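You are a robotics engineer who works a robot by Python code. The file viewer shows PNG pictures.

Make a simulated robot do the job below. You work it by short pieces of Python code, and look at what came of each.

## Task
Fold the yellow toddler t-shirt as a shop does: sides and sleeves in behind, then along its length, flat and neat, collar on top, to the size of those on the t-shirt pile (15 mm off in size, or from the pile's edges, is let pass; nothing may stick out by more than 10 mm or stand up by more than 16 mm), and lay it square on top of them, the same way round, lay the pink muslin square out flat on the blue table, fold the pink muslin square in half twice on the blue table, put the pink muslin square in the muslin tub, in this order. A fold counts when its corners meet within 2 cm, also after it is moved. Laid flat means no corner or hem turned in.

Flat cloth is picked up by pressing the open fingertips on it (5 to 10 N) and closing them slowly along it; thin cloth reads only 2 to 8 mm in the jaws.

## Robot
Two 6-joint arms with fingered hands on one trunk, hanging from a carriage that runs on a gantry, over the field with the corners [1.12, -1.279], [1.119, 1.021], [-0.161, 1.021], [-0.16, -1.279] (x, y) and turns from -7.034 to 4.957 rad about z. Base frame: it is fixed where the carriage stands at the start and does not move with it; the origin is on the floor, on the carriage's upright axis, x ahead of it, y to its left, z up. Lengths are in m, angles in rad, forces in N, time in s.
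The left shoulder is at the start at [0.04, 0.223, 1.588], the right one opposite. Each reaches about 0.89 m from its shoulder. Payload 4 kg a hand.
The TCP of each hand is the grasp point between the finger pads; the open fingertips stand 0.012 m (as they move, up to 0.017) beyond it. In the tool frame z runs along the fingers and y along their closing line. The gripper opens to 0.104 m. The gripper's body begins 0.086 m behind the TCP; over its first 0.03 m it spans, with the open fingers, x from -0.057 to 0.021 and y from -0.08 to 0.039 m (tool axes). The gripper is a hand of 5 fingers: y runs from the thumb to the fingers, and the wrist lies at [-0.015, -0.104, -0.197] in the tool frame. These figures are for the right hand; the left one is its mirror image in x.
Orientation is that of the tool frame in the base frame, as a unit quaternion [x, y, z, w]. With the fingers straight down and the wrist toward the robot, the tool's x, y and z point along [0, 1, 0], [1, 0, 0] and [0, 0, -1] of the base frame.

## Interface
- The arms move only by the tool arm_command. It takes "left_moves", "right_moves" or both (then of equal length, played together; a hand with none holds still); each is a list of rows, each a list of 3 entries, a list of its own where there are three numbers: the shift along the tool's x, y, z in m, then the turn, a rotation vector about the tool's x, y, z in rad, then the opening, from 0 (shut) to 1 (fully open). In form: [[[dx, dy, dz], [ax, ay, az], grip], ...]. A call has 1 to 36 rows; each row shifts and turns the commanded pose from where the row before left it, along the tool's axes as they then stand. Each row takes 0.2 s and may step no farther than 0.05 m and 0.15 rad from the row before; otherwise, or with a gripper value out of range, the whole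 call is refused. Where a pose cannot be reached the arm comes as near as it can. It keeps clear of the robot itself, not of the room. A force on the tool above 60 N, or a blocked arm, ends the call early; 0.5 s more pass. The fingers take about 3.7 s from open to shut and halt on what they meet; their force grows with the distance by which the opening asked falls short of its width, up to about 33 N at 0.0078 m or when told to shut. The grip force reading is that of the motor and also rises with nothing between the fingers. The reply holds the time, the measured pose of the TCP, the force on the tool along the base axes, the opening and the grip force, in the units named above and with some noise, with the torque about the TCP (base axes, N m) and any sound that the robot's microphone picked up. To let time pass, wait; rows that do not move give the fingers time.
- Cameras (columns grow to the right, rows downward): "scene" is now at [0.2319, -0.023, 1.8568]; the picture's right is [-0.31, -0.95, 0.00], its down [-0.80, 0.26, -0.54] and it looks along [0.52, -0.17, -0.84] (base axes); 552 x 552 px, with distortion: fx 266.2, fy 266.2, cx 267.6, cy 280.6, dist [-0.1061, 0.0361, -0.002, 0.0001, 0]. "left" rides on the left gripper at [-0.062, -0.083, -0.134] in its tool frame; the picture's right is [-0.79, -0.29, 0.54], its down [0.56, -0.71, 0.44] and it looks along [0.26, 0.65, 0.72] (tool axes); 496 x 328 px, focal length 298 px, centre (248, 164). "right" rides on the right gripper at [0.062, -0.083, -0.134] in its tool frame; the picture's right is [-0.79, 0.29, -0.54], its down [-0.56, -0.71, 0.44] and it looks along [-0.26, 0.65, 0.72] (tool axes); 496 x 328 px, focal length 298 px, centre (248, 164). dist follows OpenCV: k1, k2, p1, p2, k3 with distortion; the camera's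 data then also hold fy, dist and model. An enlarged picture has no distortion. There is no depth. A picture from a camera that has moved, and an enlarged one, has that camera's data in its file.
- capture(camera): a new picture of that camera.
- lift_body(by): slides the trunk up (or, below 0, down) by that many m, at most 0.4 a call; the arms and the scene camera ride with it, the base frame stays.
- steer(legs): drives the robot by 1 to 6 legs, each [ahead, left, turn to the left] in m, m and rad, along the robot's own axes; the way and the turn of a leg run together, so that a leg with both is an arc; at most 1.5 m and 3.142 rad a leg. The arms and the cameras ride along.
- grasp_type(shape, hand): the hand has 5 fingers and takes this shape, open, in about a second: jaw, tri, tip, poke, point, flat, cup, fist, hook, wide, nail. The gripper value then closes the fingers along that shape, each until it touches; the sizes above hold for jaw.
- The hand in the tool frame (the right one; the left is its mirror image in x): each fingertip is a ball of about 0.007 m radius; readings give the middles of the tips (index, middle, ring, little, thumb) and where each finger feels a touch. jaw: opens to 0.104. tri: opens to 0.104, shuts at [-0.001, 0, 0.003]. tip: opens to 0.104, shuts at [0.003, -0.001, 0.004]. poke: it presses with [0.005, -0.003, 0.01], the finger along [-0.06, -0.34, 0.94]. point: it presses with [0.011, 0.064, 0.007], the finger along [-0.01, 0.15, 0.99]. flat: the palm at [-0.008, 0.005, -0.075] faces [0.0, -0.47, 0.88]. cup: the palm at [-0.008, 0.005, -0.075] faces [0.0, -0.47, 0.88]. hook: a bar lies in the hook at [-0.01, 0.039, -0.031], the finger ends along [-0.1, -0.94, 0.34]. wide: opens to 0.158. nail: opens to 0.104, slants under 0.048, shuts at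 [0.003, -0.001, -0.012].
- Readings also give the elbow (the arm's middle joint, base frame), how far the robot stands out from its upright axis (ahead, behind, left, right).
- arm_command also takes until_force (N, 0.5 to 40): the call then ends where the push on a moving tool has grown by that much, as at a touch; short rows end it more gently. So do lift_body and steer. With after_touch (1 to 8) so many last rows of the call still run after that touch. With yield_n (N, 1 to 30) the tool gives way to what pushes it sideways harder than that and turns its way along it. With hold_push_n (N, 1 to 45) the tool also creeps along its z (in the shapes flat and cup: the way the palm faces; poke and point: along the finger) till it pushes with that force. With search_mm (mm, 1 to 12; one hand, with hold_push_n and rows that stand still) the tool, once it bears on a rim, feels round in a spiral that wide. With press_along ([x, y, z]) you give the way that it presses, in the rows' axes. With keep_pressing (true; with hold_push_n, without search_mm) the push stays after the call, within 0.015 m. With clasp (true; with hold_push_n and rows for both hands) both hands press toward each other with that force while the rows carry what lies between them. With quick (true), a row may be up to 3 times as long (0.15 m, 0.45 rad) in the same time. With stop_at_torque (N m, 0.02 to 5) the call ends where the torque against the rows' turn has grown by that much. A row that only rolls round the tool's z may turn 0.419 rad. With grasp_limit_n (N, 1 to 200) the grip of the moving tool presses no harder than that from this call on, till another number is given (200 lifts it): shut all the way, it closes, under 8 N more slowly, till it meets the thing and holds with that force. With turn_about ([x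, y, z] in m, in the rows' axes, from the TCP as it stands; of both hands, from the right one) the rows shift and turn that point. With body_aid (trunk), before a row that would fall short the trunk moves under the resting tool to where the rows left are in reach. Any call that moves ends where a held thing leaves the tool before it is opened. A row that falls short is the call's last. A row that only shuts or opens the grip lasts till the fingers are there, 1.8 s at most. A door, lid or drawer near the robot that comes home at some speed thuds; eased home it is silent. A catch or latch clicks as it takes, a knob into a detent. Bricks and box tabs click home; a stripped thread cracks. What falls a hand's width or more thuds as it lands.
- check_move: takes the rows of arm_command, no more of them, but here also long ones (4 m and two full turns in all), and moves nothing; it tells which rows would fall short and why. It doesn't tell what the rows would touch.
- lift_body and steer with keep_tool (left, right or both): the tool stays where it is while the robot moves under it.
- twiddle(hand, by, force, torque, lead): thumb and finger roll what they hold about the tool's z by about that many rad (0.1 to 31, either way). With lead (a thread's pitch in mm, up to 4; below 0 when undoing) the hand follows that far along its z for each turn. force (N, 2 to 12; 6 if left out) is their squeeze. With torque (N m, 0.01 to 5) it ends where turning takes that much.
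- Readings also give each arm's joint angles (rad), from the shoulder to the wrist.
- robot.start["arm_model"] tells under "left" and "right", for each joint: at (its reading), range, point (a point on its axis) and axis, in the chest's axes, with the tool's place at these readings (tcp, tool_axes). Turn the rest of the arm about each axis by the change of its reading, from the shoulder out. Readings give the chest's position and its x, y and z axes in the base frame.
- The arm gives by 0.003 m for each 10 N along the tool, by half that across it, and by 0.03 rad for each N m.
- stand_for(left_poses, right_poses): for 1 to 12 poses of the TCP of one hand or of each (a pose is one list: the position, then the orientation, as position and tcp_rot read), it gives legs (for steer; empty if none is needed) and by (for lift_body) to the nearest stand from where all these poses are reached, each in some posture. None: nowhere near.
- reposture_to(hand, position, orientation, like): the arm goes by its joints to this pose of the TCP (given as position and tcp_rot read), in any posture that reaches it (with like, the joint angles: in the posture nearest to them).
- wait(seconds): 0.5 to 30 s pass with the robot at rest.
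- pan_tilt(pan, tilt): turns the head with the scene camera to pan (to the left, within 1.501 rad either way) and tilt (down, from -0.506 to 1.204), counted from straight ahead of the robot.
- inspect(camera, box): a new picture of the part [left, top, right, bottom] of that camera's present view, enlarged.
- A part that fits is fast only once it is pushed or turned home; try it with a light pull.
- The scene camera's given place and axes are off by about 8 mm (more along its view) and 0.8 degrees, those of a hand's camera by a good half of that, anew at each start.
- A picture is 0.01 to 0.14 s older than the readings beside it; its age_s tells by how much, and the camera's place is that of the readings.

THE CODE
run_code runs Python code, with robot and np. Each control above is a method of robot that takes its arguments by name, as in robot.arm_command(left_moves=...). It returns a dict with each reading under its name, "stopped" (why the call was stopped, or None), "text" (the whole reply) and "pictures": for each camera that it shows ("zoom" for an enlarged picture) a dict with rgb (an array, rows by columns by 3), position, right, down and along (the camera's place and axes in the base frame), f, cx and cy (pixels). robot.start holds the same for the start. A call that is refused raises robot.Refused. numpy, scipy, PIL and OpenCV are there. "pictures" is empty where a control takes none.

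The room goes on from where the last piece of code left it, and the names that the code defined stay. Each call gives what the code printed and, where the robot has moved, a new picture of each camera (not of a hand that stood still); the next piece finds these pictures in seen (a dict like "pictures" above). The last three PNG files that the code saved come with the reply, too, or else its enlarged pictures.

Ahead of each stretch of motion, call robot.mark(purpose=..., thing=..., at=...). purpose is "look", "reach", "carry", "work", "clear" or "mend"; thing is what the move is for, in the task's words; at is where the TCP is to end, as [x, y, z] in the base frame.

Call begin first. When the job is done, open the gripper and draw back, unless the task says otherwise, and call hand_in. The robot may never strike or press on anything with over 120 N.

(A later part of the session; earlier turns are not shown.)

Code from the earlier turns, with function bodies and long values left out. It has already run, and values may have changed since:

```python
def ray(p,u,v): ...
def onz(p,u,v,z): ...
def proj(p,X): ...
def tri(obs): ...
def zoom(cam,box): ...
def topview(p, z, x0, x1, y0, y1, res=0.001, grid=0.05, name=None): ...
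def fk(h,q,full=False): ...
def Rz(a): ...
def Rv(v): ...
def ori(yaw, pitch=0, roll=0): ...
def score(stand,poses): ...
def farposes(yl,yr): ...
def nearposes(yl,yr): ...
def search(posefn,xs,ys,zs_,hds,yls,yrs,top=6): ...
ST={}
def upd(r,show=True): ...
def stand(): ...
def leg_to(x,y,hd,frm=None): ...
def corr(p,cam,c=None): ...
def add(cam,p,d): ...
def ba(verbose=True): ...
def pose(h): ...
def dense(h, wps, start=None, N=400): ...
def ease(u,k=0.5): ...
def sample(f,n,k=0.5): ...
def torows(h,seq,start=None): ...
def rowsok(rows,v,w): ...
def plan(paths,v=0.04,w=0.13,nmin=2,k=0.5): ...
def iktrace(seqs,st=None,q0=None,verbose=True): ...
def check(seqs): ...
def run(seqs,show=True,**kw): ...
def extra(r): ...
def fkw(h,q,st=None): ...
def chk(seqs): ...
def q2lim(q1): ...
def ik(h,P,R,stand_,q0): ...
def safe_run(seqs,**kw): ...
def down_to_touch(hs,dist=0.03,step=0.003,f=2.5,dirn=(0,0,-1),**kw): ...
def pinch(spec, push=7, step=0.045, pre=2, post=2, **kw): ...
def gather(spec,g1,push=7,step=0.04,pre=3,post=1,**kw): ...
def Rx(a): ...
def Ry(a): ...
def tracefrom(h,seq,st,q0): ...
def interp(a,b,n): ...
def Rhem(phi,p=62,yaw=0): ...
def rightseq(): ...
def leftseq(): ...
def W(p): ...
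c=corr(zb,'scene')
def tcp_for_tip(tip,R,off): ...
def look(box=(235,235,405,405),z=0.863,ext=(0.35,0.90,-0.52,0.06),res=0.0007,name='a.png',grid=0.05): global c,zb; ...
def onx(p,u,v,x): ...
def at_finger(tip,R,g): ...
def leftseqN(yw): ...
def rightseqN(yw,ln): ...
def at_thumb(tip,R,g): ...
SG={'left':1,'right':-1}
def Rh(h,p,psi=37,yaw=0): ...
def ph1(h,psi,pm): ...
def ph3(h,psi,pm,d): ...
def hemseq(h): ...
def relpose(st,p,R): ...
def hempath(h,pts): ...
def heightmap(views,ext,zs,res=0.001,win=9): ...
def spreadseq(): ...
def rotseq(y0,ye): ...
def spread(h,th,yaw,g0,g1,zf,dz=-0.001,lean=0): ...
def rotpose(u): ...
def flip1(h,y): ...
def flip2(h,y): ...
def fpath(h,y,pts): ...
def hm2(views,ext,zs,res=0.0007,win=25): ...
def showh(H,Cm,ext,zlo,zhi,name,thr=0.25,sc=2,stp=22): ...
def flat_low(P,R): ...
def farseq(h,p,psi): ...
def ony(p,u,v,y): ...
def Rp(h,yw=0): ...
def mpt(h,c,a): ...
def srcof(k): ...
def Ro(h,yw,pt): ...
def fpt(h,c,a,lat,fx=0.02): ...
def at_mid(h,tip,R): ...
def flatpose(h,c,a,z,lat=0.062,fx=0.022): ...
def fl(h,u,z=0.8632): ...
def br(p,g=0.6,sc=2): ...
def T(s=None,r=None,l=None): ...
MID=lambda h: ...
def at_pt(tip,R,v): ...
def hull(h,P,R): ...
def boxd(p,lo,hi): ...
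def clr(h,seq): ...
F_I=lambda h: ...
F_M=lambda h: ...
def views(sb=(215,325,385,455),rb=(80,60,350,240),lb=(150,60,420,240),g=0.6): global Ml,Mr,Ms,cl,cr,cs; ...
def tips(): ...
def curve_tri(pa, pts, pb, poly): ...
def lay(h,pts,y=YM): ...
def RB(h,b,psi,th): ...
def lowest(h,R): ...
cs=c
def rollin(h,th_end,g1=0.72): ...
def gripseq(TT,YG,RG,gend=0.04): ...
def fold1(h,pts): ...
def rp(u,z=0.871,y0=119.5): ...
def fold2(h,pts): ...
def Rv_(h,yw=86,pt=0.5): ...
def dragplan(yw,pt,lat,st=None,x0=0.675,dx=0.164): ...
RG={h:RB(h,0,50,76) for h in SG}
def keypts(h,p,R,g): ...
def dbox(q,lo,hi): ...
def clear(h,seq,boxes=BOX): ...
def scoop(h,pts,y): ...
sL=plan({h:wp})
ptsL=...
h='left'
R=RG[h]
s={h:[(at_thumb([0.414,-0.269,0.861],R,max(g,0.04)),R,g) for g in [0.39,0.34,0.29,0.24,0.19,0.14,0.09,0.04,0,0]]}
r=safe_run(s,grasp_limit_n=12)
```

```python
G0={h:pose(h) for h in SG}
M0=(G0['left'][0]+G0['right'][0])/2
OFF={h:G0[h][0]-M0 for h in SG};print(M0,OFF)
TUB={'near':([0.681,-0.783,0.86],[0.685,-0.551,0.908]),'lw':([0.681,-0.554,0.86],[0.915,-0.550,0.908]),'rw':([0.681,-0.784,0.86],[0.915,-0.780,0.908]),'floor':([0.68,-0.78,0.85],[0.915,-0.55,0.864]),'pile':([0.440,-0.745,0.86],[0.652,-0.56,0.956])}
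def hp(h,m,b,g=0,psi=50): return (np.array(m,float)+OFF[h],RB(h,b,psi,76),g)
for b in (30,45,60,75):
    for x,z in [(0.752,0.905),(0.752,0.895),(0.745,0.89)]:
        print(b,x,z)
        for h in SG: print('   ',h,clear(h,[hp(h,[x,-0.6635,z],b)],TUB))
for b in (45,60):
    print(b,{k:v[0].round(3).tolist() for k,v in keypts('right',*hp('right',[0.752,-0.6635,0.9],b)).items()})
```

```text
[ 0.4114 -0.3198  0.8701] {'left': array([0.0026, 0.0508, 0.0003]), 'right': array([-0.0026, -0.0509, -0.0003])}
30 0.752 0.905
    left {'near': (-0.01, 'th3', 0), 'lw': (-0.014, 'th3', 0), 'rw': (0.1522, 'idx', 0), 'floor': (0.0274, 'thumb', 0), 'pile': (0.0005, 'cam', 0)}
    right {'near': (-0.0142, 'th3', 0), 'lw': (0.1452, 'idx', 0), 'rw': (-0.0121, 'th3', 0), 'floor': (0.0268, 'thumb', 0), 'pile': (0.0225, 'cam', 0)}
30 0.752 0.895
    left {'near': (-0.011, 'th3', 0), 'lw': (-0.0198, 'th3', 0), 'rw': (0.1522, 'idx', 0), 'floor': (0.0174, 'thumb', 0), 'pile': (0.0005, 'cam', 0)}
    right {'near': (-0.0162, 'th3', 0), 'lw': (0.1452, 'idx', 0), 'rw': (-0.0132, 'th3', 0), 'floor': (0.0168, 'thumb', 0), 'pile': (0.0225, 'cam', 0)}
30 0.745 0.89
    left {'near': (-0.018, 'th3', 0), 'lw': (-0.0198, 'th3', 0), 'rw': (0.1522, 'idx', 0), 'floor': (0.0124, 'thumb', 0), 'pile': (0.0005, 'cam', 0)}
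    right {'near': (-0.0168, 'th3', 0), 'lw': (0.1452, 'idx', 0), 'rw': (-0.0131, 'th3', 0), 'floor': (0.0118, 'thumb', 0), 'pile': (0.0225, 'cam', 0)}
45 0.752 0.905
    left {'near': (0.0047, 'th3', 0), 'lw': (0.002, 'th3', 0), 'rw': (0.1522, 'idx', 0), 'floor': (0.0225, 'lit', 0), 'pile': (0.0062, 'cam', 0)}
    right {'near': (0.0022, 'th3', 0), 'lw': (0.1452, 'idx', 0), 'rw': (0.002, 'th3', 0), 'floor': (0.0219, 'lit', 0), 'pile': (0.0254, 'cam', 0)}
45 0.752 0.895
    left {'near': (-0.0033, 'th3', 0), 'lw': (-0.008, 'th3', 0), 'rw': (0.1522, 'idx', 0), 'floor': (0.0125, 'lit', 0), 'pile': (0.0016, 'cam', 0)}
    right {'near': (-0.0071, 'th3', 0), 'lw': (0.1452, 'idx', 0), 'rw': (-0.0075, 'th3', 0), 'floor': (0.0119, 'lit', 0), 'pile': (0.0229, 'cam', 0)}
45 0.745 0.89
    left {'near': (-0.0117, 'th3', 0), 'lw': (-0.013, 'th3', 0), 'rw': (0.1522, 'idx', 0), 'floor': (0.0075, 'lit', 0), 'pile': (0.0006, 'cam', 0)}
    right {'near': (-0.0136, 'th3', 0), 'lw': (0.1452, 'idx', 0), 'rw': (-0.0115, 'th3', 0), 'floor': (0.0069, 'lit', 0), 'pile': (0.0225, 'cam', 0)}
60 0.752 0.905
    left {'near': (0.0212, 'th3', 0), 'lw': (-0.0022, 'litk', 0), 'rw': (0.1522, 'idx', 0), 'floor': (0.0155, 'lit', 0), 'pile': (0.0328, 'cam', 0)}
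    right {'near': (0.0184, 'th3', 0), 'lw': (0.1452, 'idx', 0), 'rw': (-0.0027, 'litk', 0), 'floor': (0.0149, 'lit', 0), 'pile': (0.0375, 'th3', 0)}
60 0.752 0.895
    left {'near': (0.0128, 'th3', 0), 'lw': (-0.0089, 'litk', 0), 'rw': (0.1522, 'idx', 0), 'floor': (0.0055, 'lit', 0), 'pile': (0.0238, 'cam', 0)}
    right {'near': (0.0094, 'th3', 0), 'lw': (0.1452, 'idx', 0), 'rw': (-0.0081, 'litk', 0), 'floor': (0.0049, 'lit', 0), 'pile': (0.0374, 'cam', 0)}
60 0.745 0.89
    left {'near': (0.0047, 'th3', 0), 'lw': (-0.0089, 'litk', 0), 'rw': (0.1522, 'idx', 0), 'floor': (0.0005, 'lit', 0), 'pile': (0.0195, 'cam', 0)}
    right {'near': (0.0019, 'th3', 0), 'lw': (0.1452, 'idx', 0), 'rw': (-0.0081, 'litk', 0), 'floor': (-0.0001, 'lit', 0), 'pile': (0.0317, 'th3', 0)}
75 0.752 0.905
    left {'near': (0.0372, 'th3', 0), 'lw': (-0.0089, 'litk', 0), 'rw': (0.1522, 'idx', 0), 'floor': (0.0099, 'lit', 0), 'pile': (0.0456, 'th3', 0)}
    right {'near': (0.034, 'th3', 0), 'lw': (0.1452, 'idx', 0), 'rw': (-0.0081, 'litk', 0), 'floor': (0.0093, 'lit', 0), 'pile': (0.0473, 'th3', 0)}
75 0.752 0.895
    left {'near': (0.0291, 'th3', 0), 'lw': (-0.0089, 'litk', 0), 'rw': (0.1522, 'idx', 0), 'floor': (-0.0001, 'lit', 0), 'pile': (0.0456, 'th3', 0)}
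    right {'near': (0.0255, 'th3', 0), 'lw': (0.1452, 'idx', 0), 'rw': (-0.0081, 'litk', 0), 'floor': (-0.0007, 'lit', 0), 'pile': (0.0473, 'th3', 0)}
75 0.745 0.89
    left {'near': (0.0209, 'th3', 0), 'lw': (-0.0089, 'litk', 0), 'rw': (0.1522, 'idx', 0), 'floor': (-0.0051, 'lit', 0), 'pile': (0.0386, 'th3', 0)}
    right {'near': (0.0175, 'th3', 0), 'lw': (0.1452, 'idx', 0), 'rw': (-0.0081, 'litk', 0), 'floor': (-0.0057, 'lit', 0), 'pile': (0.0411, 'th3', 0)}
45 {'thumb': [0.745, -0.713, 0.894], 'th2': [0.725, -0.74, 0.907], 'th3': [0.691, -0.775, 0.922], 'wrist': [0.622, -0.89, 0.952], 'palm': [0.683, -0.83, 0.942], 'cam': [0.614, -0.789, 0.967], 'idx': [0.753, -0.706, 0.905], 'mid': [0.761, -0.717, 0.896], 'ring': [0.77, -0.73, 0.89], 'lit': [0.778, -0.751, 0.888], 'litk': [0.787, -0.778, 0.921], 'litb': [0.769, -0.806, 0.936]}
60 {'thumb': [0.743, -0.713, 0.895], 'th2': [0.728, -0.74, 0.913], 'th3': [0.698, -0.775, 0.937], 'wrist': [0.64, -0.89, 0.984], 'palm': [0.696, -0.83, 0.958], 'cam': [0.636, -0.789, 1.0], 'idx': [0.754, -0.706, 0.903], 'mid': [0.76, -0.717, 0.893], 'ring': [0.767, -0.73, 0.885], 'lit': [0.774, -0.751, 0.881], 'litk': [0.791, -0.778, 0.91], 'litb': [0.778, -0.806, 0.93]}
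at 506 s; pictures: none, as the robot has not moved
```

```python
def path2(wps,**kw):
    return plan({h:[hp(h,m,b,g) for m,b,g in wps] for h in SG},**kw)
for ztop,xtop in [(1.10,0.55),(1.075,0.56),(1.04,0.54)]:
    lift=path2([([0.418,-0.3198,0.895],6,0),([0.455,-0.3198,0.955],28,0),([0.505,-0.3198,1.005],46,0),([xtop,-0.3198,ztop],52,0)],v=0.02,w=0.08)
    print(ztop,xtop);Q=iktrace(lift)
    print([clear(h,lift[h]) for h in SG])
    for bx in (0.28,0.32,0.36):
      for cz_ in (1.3605,1.42):
        st=(bx,-0.6635,0.0,cz_);out=[]
        for h in SG:
            seq=[hp(h,[x,-0.6635,z],52) for x,z in [(bx+xtop-0.12,ztop+cz_-1.3605),(0.87,1.05),(0.875,1.0),(0.84,0.985),(0.80,0.96),(0.755,0.915)]]
            Q_,M=tracefrom(h,seq,st,Q[h][-1]);out.append(M.round(2).tolist())
        print('  ',bx,cz_,out)
```

```text
1.1 0.55
left n 20 maxerr 0.0000 at 2 margin -0.11 at 19 maxdq 0.22 min|q6| 0.78 min elbow 1.47 end [-0.09 -0.3   0.    2.41  0.69 -1.39 -0.1 ]
right n 20 maxerr 0.0000 at 2 margin -0.04 at 19 maxdq 0.23 min|q6| 0.74 min elbow 1.47 end [-0.11 -0.24  0.    2.44  0.72 -1.35 -0.06]
[{'table': (0.0108, 'thumb', 0), 'pile': (0.2759, 'idx', 5)}, {'table': (0.0146, 'thumb', 0), 'pile': (0.0543, 'palm', 8)}]
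   0.28 1.3605 [[-0.07, 0.1, 0.12, 0.1, 0.1, 0.12], [-0.08, 0.09, 0.12, 0.1, 0.1, 0.12]]
   0.28 1.42 [[-0.07, 0.12, 0.14, 0.13, 0.14, 0.15], [-0.08, 0.11, 0.14, 0.13, 0.13, 0.15]]
   0.32 1.3605 [[-0.07, 0.07, 0.09, 0.09, 0.09, 0.11], [-0.08, 0.06, 0.09, 0.09, 0.09, 0.11]]
   0.32 1.42 [[-0.07, 0.1, 0.12, 0.12, 0.13, 0.15], [-0.08, 0.09, 0.12, 0.12, 0.13, 0.15]]
   0.36 1.3605 [[-0.07, 0.04, 0.08, 0.07, 0.07, 0.1], [-0.08, 0.04, 0.07, 0.07, 0.07, 0.09]]
   0.36 1.42 [[-0.07, 0.08, 0.11, 0.11, 0.12, 0.14], [-0.08, 0.08, 0.11, 0.11, 0.12, 0.14]]
1.075 0.56
left n 19 maxerr 0.0000 at 14 margin -0.07 at 18 maxdq 0.22 min|q6| 0.78 min elbow 1.47 end [-0.1  -0.26  0.    2.34  0.73 -1.31 -0.14]
right n 19 maxerr 0.0000 at 13 margin -0.01 at 18 maxdq 0.23 min|q6| 0.74 min elbow 1.47 end [-0.13 -0.2   0.    2.36  0.76 -1.27 -0.1 ]
[{'table': (0.0108, 'thumb', 0), 'pile': (0.2759, 'idx', 5)}, {'table': (0.0146, 'thumb', 0), 'pile': (0.0543, 'palm', 8)}]
   0.28 1.3605 [[-0.03, 0.1, 0.12, 0.1, 0.1, 0.12], [-0.04, 0.09, 0.12, 0.1, 0.1, 0.12]]
   0.28 1.42 [[-0.03, 0.12, 0.14, 0.13, 0.14, 0.15], [-0.04, 0.11, 0.14, 0.13, 0.13, 0.15]]
   0.32 1.3605 [[-0.03, 0.07, 0.09, 0.09, 0.09, 0.11], [-0.04, 0.06, 0.09, 0.09, 0.09, 0.11]]
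   0.32 1.42 [[-0.03, 0.1, 0.12, 0.12, 0.13, 0.15], [-0.04, 0.09, 0.12, 0.12, 0.13, 0.15]]
   0.36 1.3605 [[-0.03, 0.04, 0.08, 0.07, 0.07, 0.1], [-0.04, 0.04, 0.07, 0.07, 0.07, 0.09]]
   0.36 1.42 [[-0.03, 0.08, 0.11, 0.11, 0.12, 0.14], [-0.04, 0.08, 0.11, 0.11, 0.12, 0.14]]
1.04 0.54
left n 16 maxerr 0.0000 at 13 margin -0.04 at 15 maxdq 0.23 min|q6| 0.79 min elbow 1.47 end [-0.2  -0.24  0.    2.32  0.79 -1.22 -0.22]
right n 16 maxerr 0.0000 at 2 margin 0.01 at 15 maxdq 0.24 min|q6| 0.74 min elbow 1.47 end [-0.23 -0.18  0.    2.34  0.82 -1.18 -0.19]
[{'table': (0.011, 'thumb', 0), 'pile': (0.2759, 'idx', 5)}, {'table': (0.0148, 'thumb', 0), 'pile': (0.0544, 'palm', 8)}]
   0.28 1.3605 [[-0.01, 0.1, 0.12, 0.1, 0.1, 0.12], [-0.02, 0.09, 0.12, 0.1, 0.1, 0.12]]
   0.28 1.42 [[-0.01, 0.12, 0.14, 0.13, 0.14, 0.15], [-0.02, 0.11, 0.14, 0.13, 0.13, 0.15]]
   0.32 1.3605 [[-0.01, 0.07, 0.09, 0.09, 0.09, 0.11], [-0.02, 0.06, 0.09, 0.09, 0.09, 0.11]]
   0.32 1.42 [[-0.01, 0.1, 0.12, 0.12, 0.13, 0.15], [-0.02, 0.09, 0.12, 0.12, 0.13, 0.15]]
   0.36 1.3605 [[-0.01, 0.04, 0.08, 0.07, 0.07, 0.1], [-0.02, 0.04, 0.07, 0.07, 0.07, 0.09]]
   0.36 1.42 [[-0.01, 0.08, 0.11, 0.11, 0.12, 0.14], [-0.02, 0.08, 0.11, 0.11, 0.12, 0.14]]
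at 506 s; pictures: none, as the robot has not moved
```

```python
for bs in [(6,22,34,42,50),(6,20,30,38,48),(5,16,26,35,48)]:
    lift=path2([([0.418,-0.3198,0.895],bs[0],0),([0.455,-0.3198,0.955],bs[1],0),([0.505,-0.3198,1.003],bs[2],0),([0.57,-0.3198,1.045],bs[3],0),([0.665,-0.3198,1.075],bs[4],0)],v=0.022,w=0.08)
    print(bs);Q=iktrace(lift)
    for h in SG: print(tracefrom(h,lift[h],stand(),ST[h+'_joint angles'])[1].round(2))
    print([clear(h,lift[h]) for h in SG])
    print(chk(lift))
```

```text
(6, 22, 34, 42, 50)
left n 20 maxerr 0.0000 at 11 margin 0.01 at 14 maxdq 0.23 min|q6| 0.78 min elbow 1.47 end [ 0.17 -0.17  0.    2.01  0.78 -1.17 -0.13]
right n 20 maxerr 0.0000 at 10 margin 0.06 at 14 maxdq 0.24 min|q6| 0.74 min elbow 1.47 end [ 0.15 -0.12  0.    2.04  0.8  -1.15 -0.11]
[0.29 0.29 0.29 0.29 0.27 0.25 0.21 0.16 0.12 0.07 0.05 0.03 0.02 0.01 0.01 0.01 0.01 0.02 0.02 0.03]
[0.31 0.31 0.32 0.32 0.32 0.3  0.27 0.22 0.17 0.13 0.1  0.08 0.07 0.06 0.06 0.06 0.06 0.07 0.07 0.07]
[{'table': (0.0112, 'thumb', 0), 'pile': (0.2759, 'idx', 4)}, {'table': (0.0149, 'thumb', 0), 'pile': (0.0521, 'palm', 7)}]
['every row is in reach']
(6, 20, 30, 38, 48)
left n 20 maxerr 0.0000 at 11 margin 0.02 at 15 maxdq 0.20 min|q6| 0.78 min elbow 1.47 end [ 0.16 -0.16  0.    2.01  0.8  -1.14 -0.17]
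right n 20 maxerr 0.0000 at 11 margin 0.07 at 15 maxdq 0.21 min|q6| 0.74 min elbow 1.47 end [ 0.14 -0.12  0.    2.04  0.83 -1.13 -0.15]
[0.29 0.29 0.29 0.29 0.28 0.26 0.23 0.19 0.14 0.1  0.07 0.05 0.04 0.03 0.02 0.02 0.02 0.03 0.03 0.03]
[0.31 0.31 0.32 0.32 0.32 0.31 0.28 0.24 0.2  0.16 0.13 0.11 0.09 0.08 0.07 0.07 0.07 0.07 0.08 0.08]
[{'table': (0.0112, 'thumb', 0), 'pile': (0.2759, 'idx', 4)}, {'table': (0.0149, 'thumb', 0), 'pile': (0.0508, 'palm', 7)}]
['every row is in reach']
(5, 16, 26, 35, 48)
left n 20 maxerr 0.0000 at 11 margin 0.03 at 16 maxdq 0.20 min|q6| 0.78 min elbow 1.47 end [ 0.16 -0.16  0.    2.01  0.8  -1.14 -0.17]
right n 20 maxerr 0.0000 at 11 margin 0.07 at 16 maxdq 0.21 min|q6| 0.74 min elbow 1.47 end [ 0.14 -0.12  0.    2.04  0.83 -1.13 -0.15]
[0.29 0.29 0.29 0.29 0.28 0.27 0.25 0.22 0.18 0.13 0.1  0.07 0.05 0.04 0.03 0.03 0.03 0.03 0.03 0.03]
[0.31 0.32 0.32 0.32 0.32 0.32 0.3  0.27 0.23 0.19 0.16 0.13 0.11 0.09 0.08 0.08 0.07 0.07 0.08 0.08]
[{'table': (0.0114, 'thumb', 0), 'pile': (0.2759, 'idx', 4)}, {'table': (0.0151, 'thumb', 0), 'pile': (0.0465, 'wrist', 9)}]
['every row is in reach']
at 506 s; pictures: scene
```

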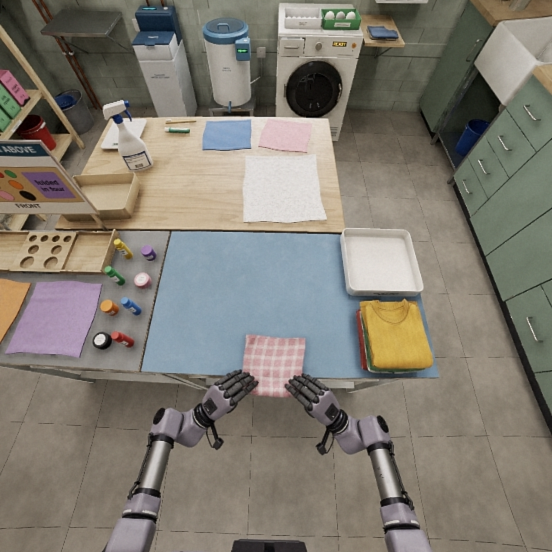

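```python
lift=path2([([0.418,-0.3198,0.895],6,0),([0.452,-0.3198,0.956],20,0),([0.50,-0.3198,1.005],30,0),([0.57,-0.3198,1.048],38,0),([0.665,-0.3198,1.078],48,0)],v=0.018,w=0.07)
iktrace(lift);print([clear(h,lift[h]) for h in SG])
robot.mark(purpose='carry',thing='pink muslin square',at=[0.752,-0.714,0.915])
r=safe_run(lift);tips()
views(sb=(205,215,345,355),rb=(0,60,400,328),lb=(96,60,496,328))
```

```text
left n 25 maxerr 0.0000 at 12 margin 0.02 at 19 maxdq 0.17 min|q6| 0.78 min elbow 1.47 end [ 0.16 -0.17  0.    2.01  0.8  -1.15 -0.16]
right n 25 maxerr 0.0000 at 12 margin 0.07 at 20 maxdq 0.18 min|q6| 0.74 min elbow 1.47 end [ 0.14 -0.12  0.    2.04  0.82 -1.13 -0.14]
[{'table': (0.0102, 'thumb', 0), 'pile': (0.2759, 'idx', 5)}, {'table': (0.0143, 'thumb', 0), 'pile': (0.0536, 'palm', 9)}]
t 512.1 stop None robot [0.1204, -0.3164, 0.007] chest z 1.3605
  left [0.6675, -0.2683, 1.0785] F [-0.6, -1.2, 0.1] w 0.0007 gf 12.1 q [0.168, -0.169, 0.0, 2.009, 0.792, -1.145, -0.168]
  right [0.6631, -0.3713, 1.0768] F [0.0, 0.5, -0.3] w 0.003 gf 11.4 q [0.147, -0.108, 0.0, 2.035, 0.829, -1.127, -0.134]
left [[0.672, -0.2766, 1.0823], [0.68, -0.2665, 1.0751], [0.6831, -0.252, 1.0646], [0.6892, -0.2318, 1.0623], [0.6621, -0.2681, 1.074]]
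right [[0.6667, -0.3632, 1.0817], [0.6753, -0.3738, 1.0731], [0.6791, -0.3871, 1.0635], [0.6859, -0.4087, 1.0606], [0.6573, -0.3711, 1.0721]]
at 513 s; pictures: scene, right, left, a.png, b.png, c.png
```

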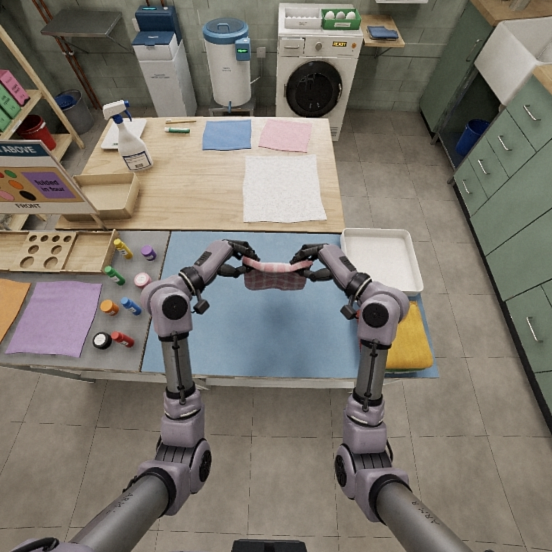

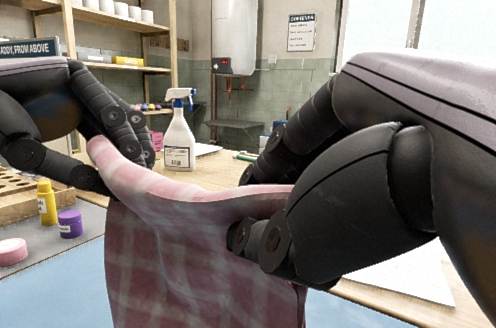

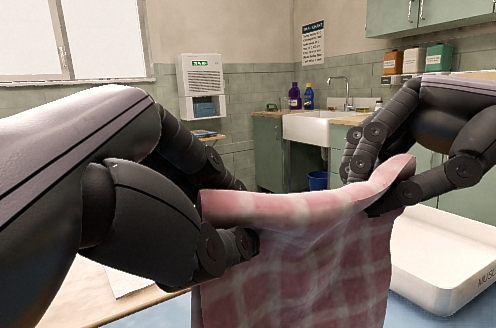

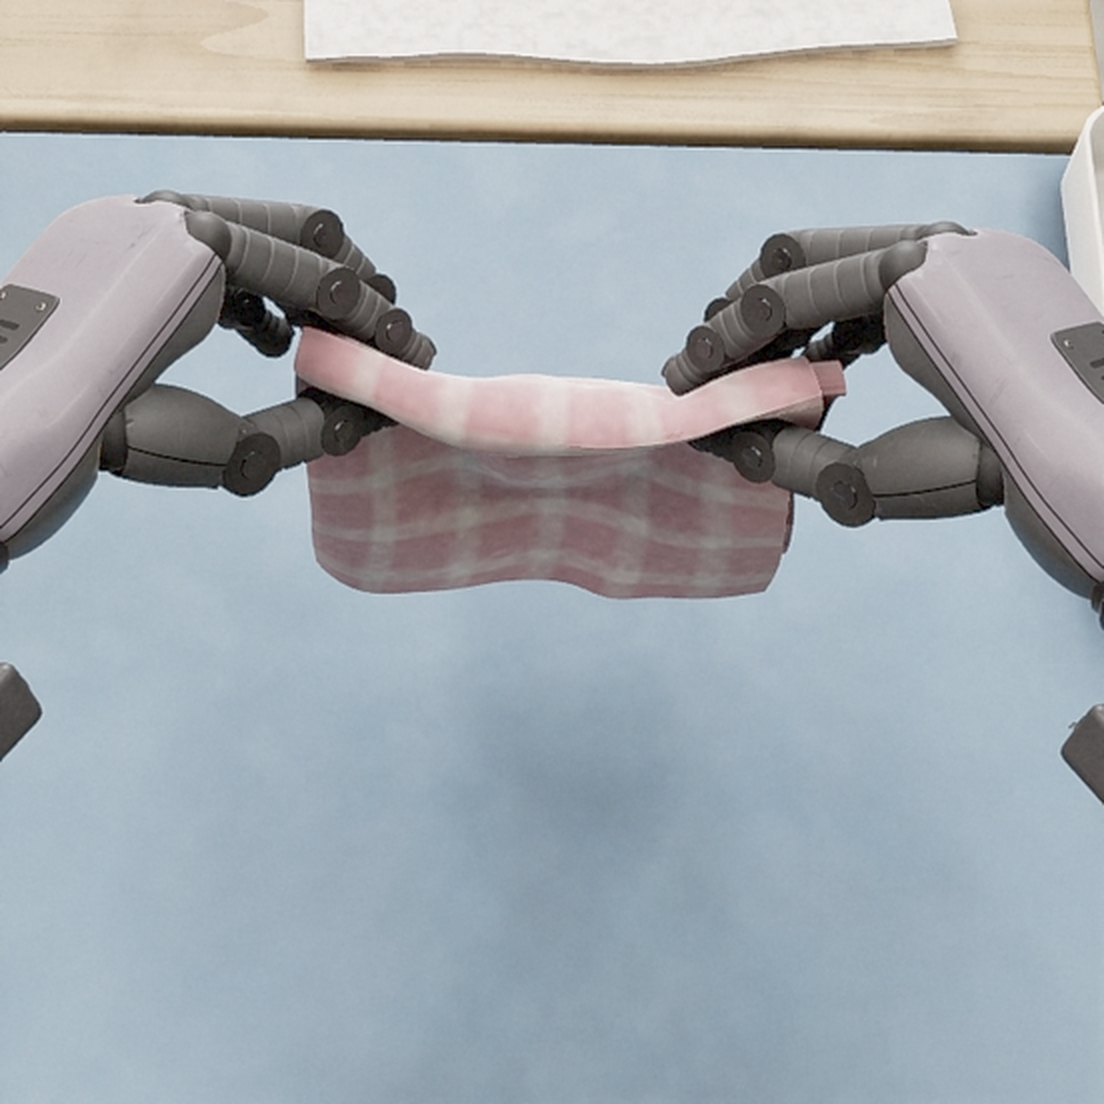

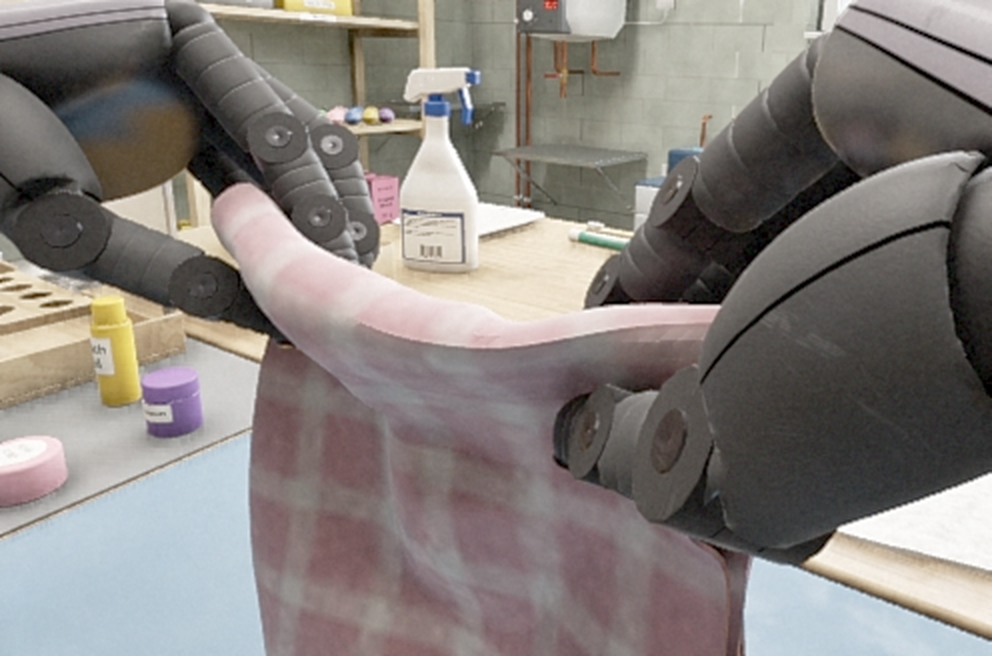

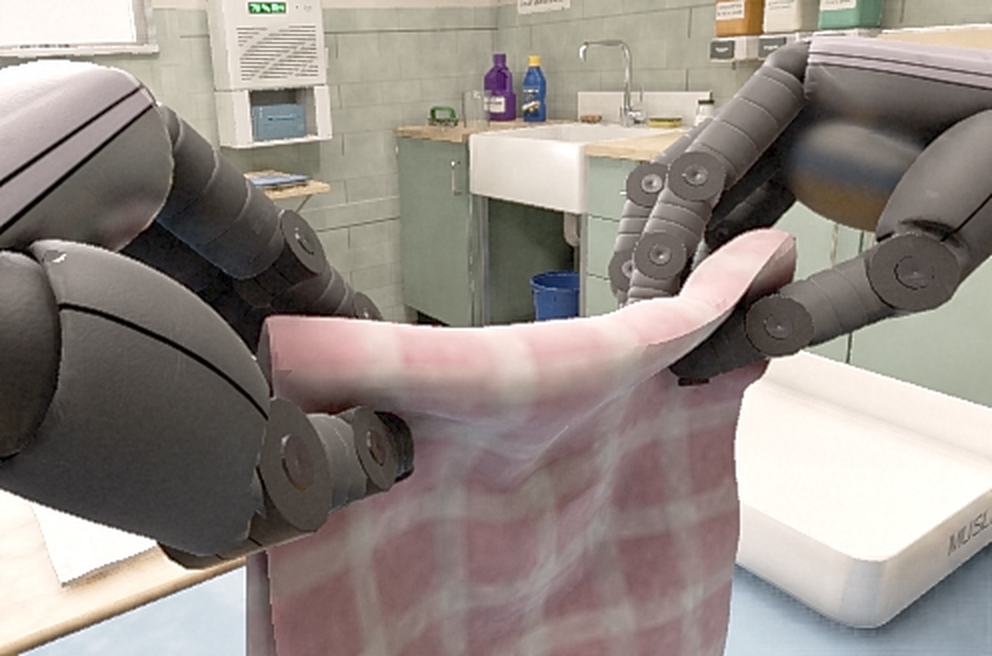

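```python
for uv in [(315,555),(380,593),(540,580),(620,598),(765,591),(787,550)]:
    print(uv,[onz(cs,uv[0]/2,uv[1]/2,z).round(4).tolist() for z in (0.942,0.95)])
print(ST['stands out'],cs['position'])
print(leg_to(0.325,-0.660,0.007))
```

```text
(315, 555) [[0.6698, -0.237, 0.942], [0.666, -0.2379, 0.95]]
(380, 593) [[0.6553, -0.2616, 0.942], [0.6516, -0.2621, 0.95]]
(540, 580) [[0.6622, -0.3194, 0.942], [0.6584, -0.3193, 0.95]]
(620, 598) [[0.6558, -0.3485, 0.942], [0.6521, -0.3481, 0.95]]
(765, 591) [[0.6602, -0.4011, 0.942], [0.6564, -0.4, 0.95]]
(787, 550) [[0.6769, -0.4097, 0.942], [0.673, -0.4085, 0.95]]
[0.59, 0.09, 0.29, 0.29] [ 0.3433 -0.3091  1.622 ]
[0.20218980696288702, -0.3450237701381029, 0.0]
at 513 s; pictures: none, as the robot has not moved
```

```python
r=upd(robot.steer(legs=[leg_to(0.325,-0.660,0.007)]));tips()
views(sb=(200,225,350,375),rb=(0,60,400,328),lb=(96,60,496,328))
topview(cs,0.907,0.60,0.96,-0.84,-0.49,res=0.0004,name='b.png');
```

```text
t 515.7 stop None robot [0.3209, -0.6579, 0.011] chest z 1.3605
  left [0.871, -0.6114, 1.0786] F [-0.7, -1.4, 0.0] w 0.0007 gf 12.3 q [0.168, -0.169, 0.0, 2.009, 0.792, -1.145, -0.168]
  right [0.8667, -0.7144, 1.077] F [0.0, 0.4, 0.0] w 0.003 gf 11.9 q [0.147, -0.108, 0.0, 2.035, 0.829, -1.127, -0.134]
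left [[0.8755, -0.6197, 1.0824], [0.8835, -0.6096, 1.0752], [0.8866, -0.5951, 1.0647], [0.8927, -0.5749, 1.0624], [0.8656, -0.6112, 1.0741]]
right [[0.8703, -0.7063, 1.0819], [0.8789, -0.7169, 1.0733], [0.8827, -0.7302, 1.0637], [0.8895, -0.7518, 1.0608], [0.8609, -0.7142, 1.0723]]
at 517 s; pictures: scene, right, left, a.png, c.png, b.png
```

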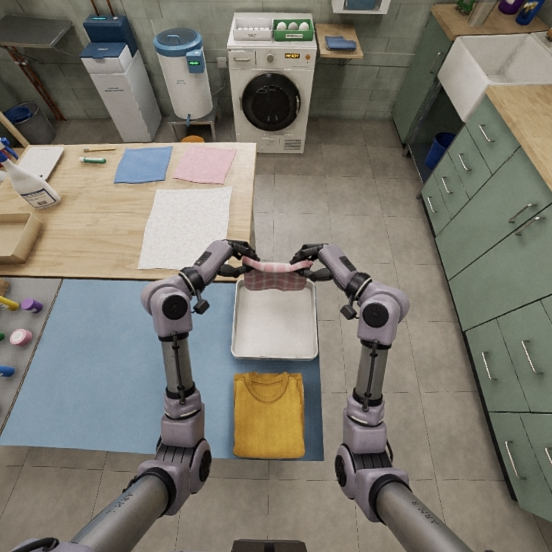

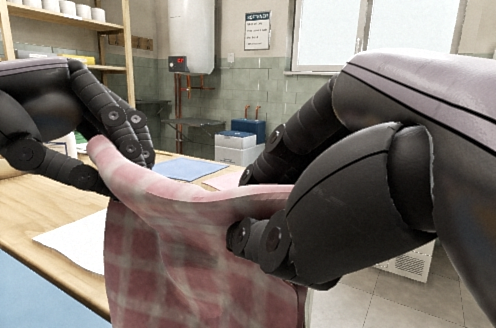

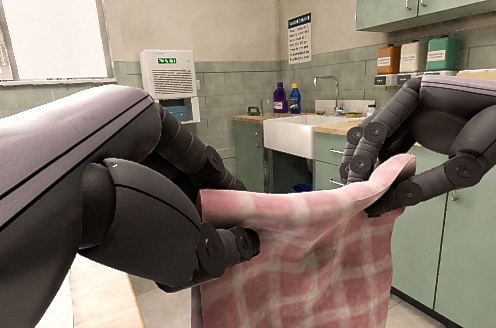

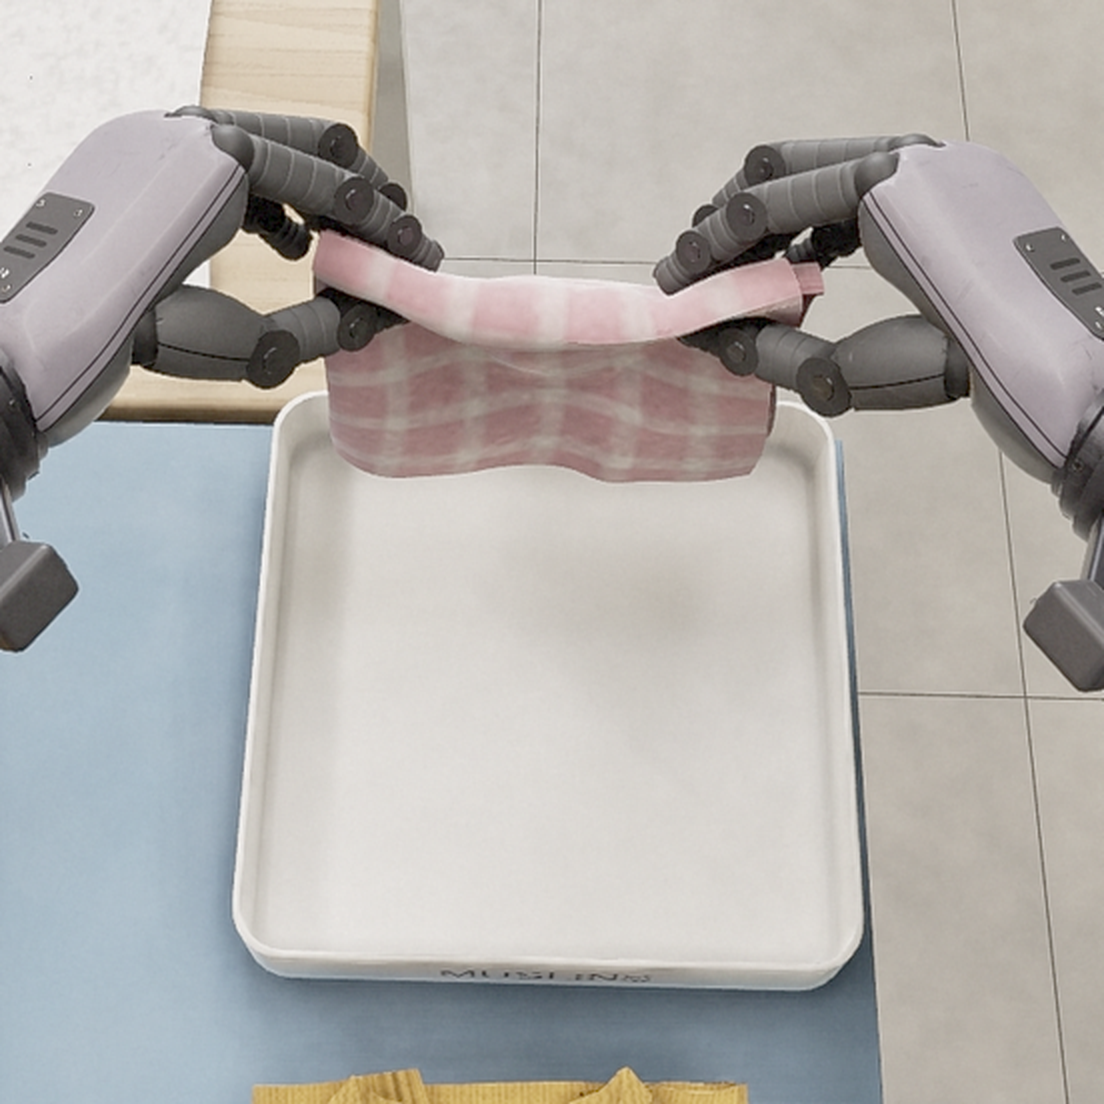

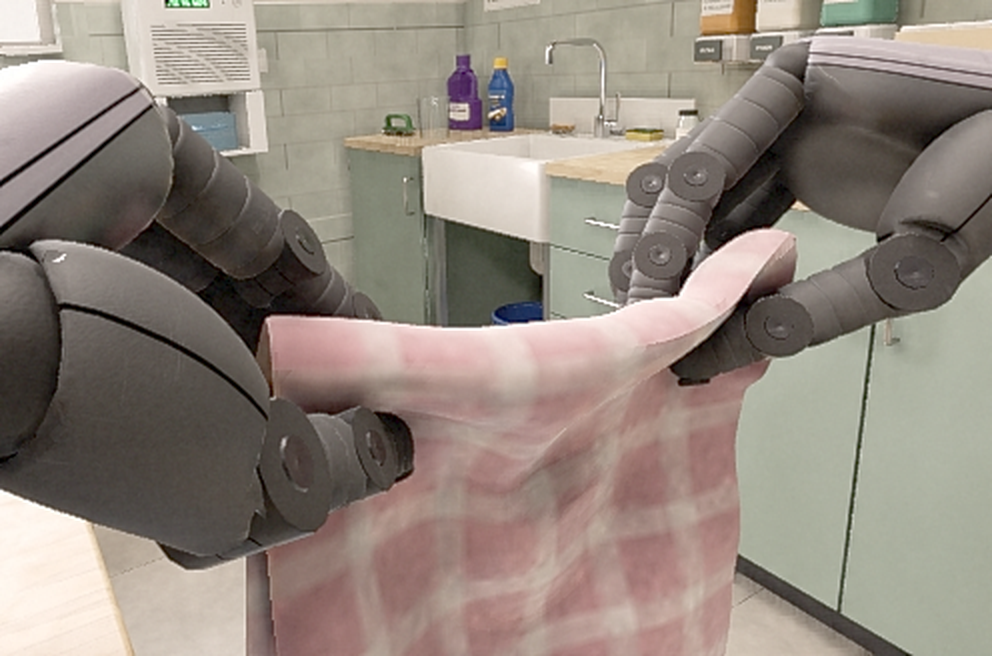

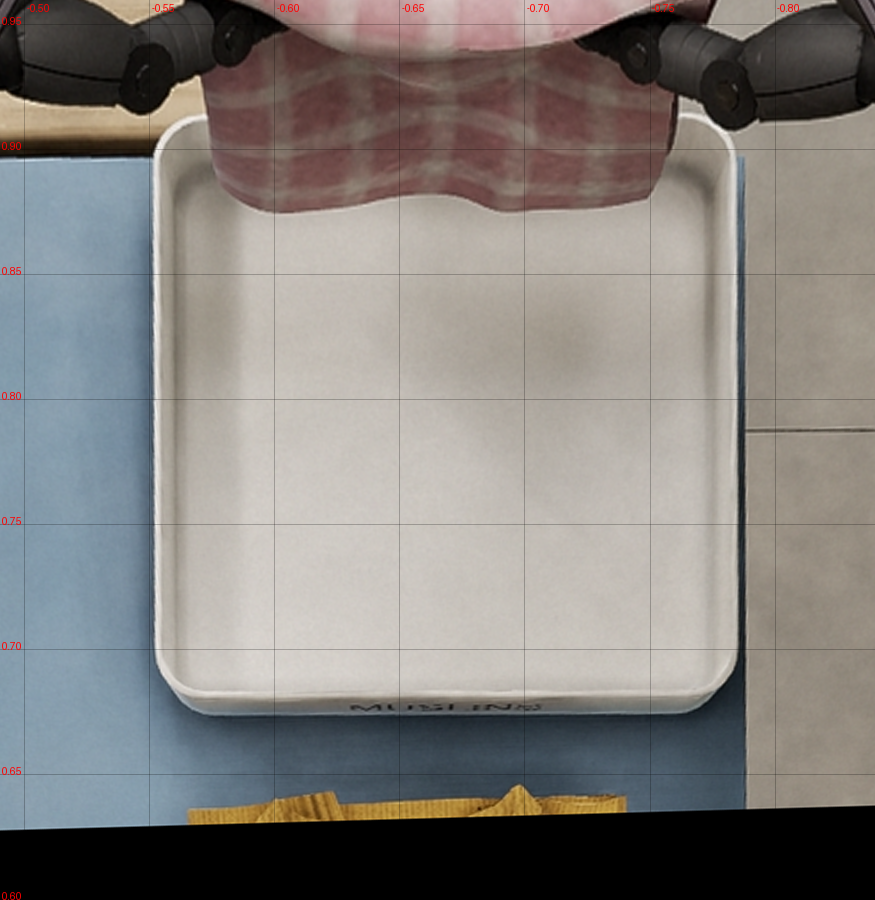

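```python
G1={h:pose(h) for h in SG};M1=(G1['left'][0]+G1['right'][0])/2
OFF={h:np.array([SG[h]*0.0024,SG[h]*0.0512,SG[h]*0.0003]) for h in SG}
TUB['lw']=([0.681,-0.555,0.86],[0.915,-0.551,0.908]);TUB['rw']=([0.681,-0.785,0.86],[0.915,-0.781,0.908])
Y=-0.665
low=path2([([0.880,-0.664,1.05],49,0),([0.889,Y,1.018],50,0),([0.887,Y,1.003],50,0),([0.873,Y,0.997],50,0),([0.855,Y,0.990],50,0),([0.834,Y,0.979],50,0)],v=0.011,w=0.07,k=0.3)
iktrace(low);print([clear(h,low[h],TUB) for h in SG])
r=safe_run(low)
views(sb=(200,235,350,385),rb=(0,60,400,328),lb=(96,60,496,328))
```

```text
left n 16 maxerr 0.0000 at 5 margin 0.03 at 0 maxdq 0.03 min|q6| 1.01 min elbow 1.77 end [ 0.02 -0.14  0.    1.89  0.93 -1.01 -0.37]
right n 16 maxerr 0.0000 at 5 margin 0.10 at 0 maxdq 0.03 min|q6| 0.97 min elbow 1.81 end [-0.01 -0.06  0.    1.93  0.97 -0.97 -0.34]
[{'near': (0.1129, 'palm', 15), 'lw': (0.0544, 'lit', 15), 'rw': (0.1692, 'idx', 15), 'floor': (0.094, 'lit', 15), 'pile': (0.0964, 'cam', 15)}, {'near': (0.1085, 'palm', 15), 'lw': (0.1636, 'idx', 15), 'rw': (0.0563, 'lit', 15), 'floor': (0.0934, 'lit', 15), 'pile': (0.1008, 'cam', 15)}]
t 520.2 stop None robot [0.321, -0.6583, 0.011] chest z 1.3605
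  left [0.8369, -0.6138, 0.9794] F [-0.5, -1.3, 0.3] w 0.0007 gf 12.2 q [0.012, -0.134, 0.0, 1.899, 0.932, -1.0, -0.365]
  right [0.8318, -0.7162, 0.9784] F [-0.2, 0.2, 0.1] w 0.003 gf 11.7 q [-0.012, -0.068, 0.0, 1.929, 0.972, -0.979, -0.335]
at 520 s; pictures: scene, right, left, a.png, b.png, c.png
```

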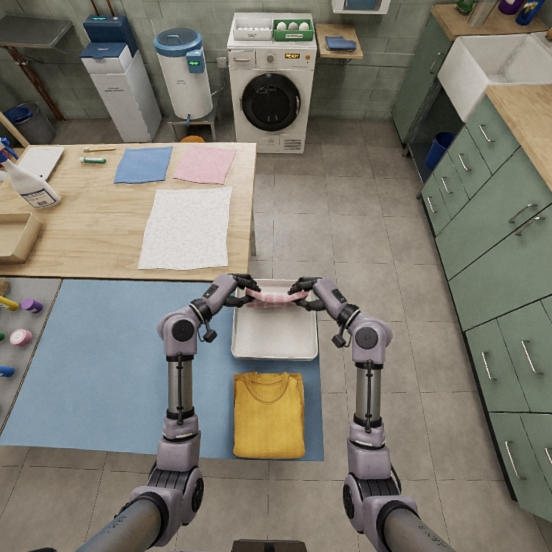

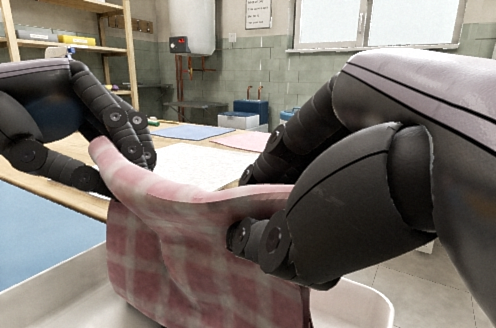

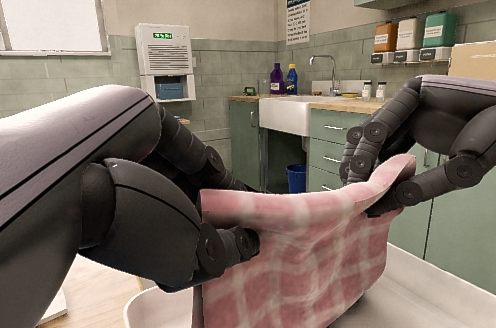

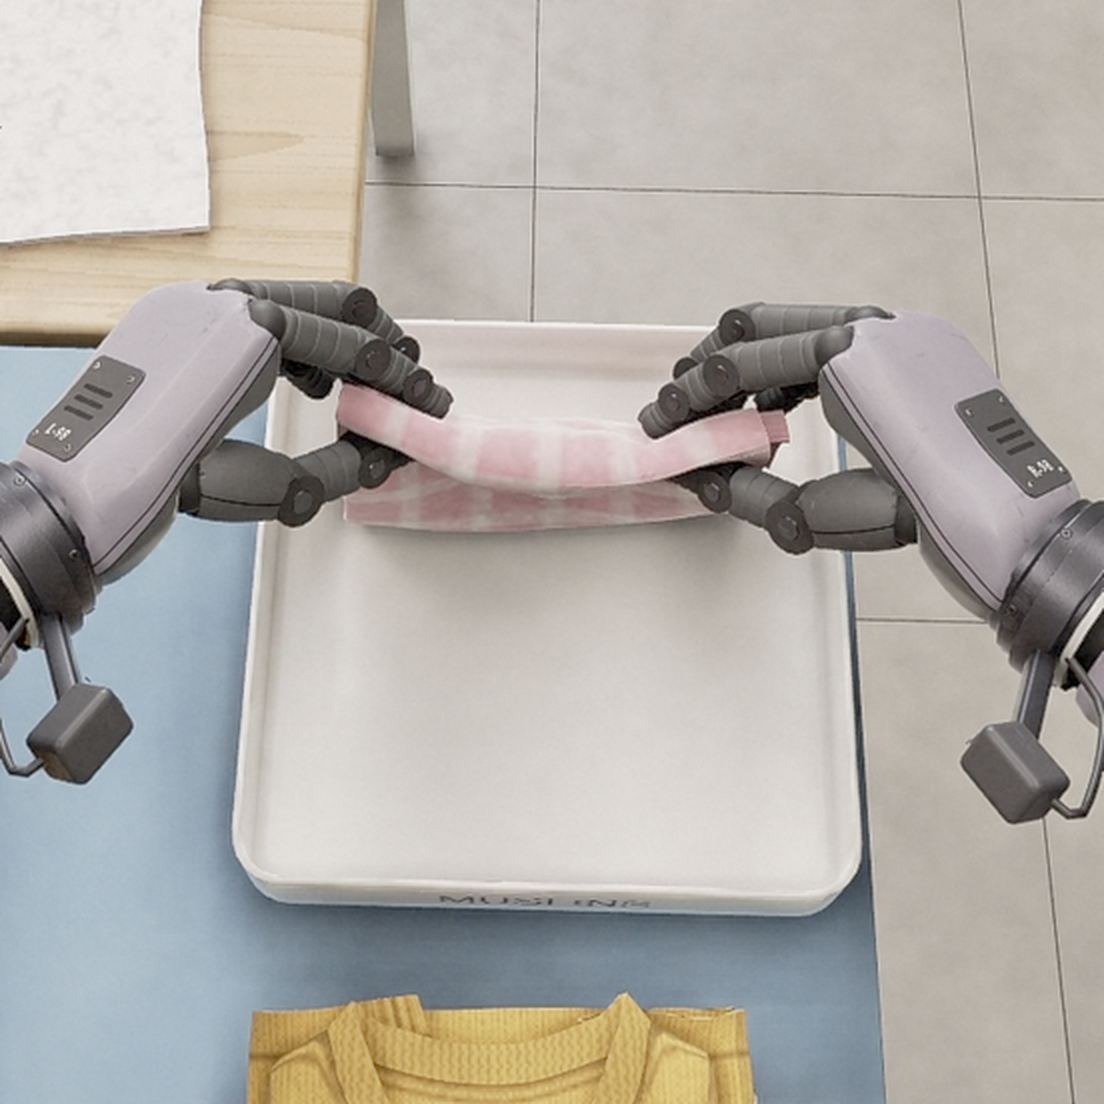

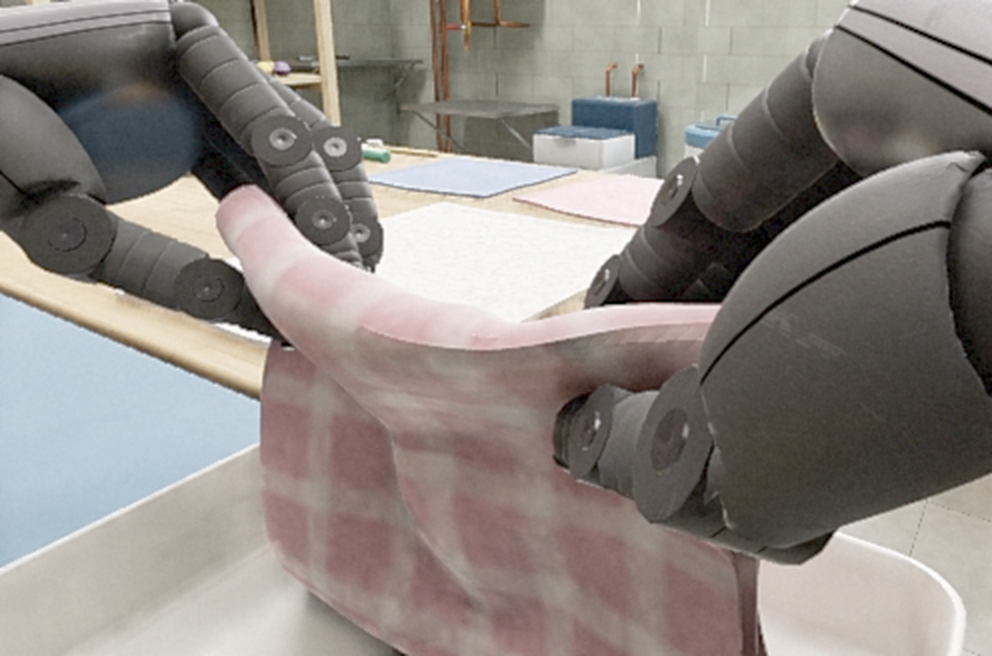

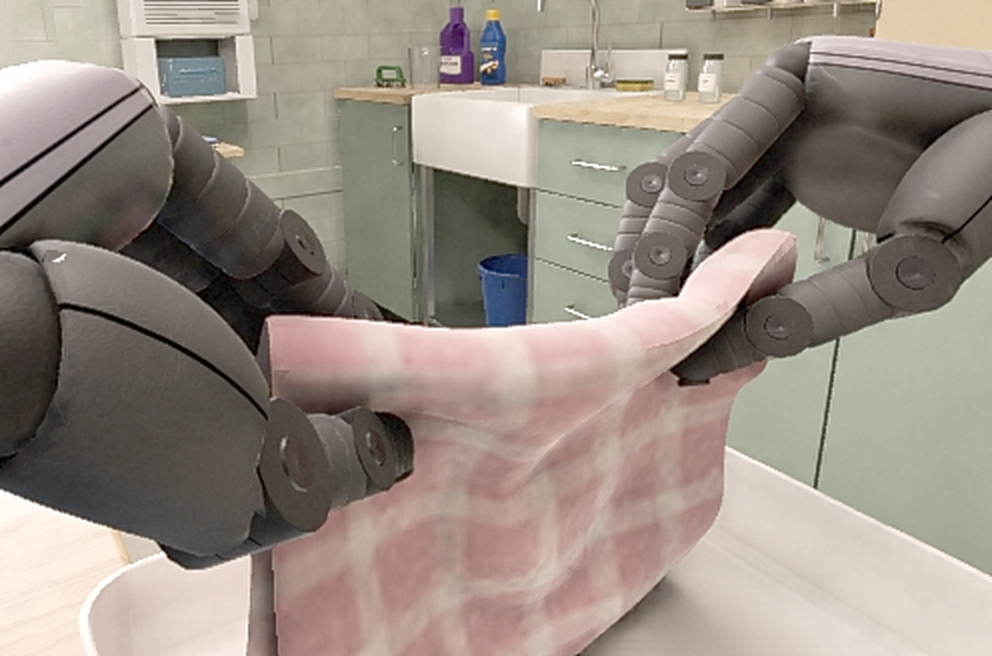

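```python
low=path2([([0.814,Y,0.962],50,0),([0.792,Y,0.944],51,0),([0.774,Y,0.930],52,0),([0.762,Y,0.922],52,0)],v=0.011,w=0.07,k=0.4)
iktrace(low);print([clear(h,low[h],TUB) for h in SG])
r=safe_run(low,until_force=4)
views(sb=(200,255,350,405),rb=(0,60,400,328),lb=(96,60,496,328))
topview(cs,0.866,0.66,0.94,-0.84,-0.49,res=0.00035,name='a.png');
```

```text
left n 11 maxerr 0.0000 at 0 margin 0.06 at 0 maxdq 0.02 min|q6| 0.95 min elbow 1.90 end [-0.19 -0.13  0.    1.94  1.02 -0.95 -0.5 ]
right n 11 maxerr 0.0000 at 5 margin 0.13 at 0 maxdq 0.02 min|q6| 0.91 min elbow 1.93 end [-0.21 -0.05  0.    1.97  1.07 -0.91 -0.47]
[{'near': (0.032, 'th3', 10), 'lw': (0.0156, 'lit', 10), 'rw': (0.1532, 'idx', 10), 'floor': (0.0361, 'lit', 10), 'pile': (0.0325, 'cam', 10)}, {'near': (0.0294, 'th3', 10), 'lw': (0.1471, 'idx', 10), 'rw': (0.0198, 'litk', 10), 'floor': (0.0355, 'lit', 10), 'pile': (0.0431, 'th3', 10)}]
t 524.4 stop None robot [0.321, -0.6583, 0.011] chest z 1.3605
  left [0.7641, -0.6135, 0.9223] F [-0.3, -1.3, 0.5] w 0.0007 gf 11.7 q [-0.194, -0.127, 0.0, 1.953, 1.009, -0.951, -0.496]
  right [0.7598, -0.7162, 0.9213] F [0.1, 0.5, -0.1] w 0.003 gf 11.7 q [-0.216, -0.054, 0.0, 1.967, 1.077, -0.911, -0.485]
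at 524 s; pictures: scene, right, left, b.png, c.png, a.png
```

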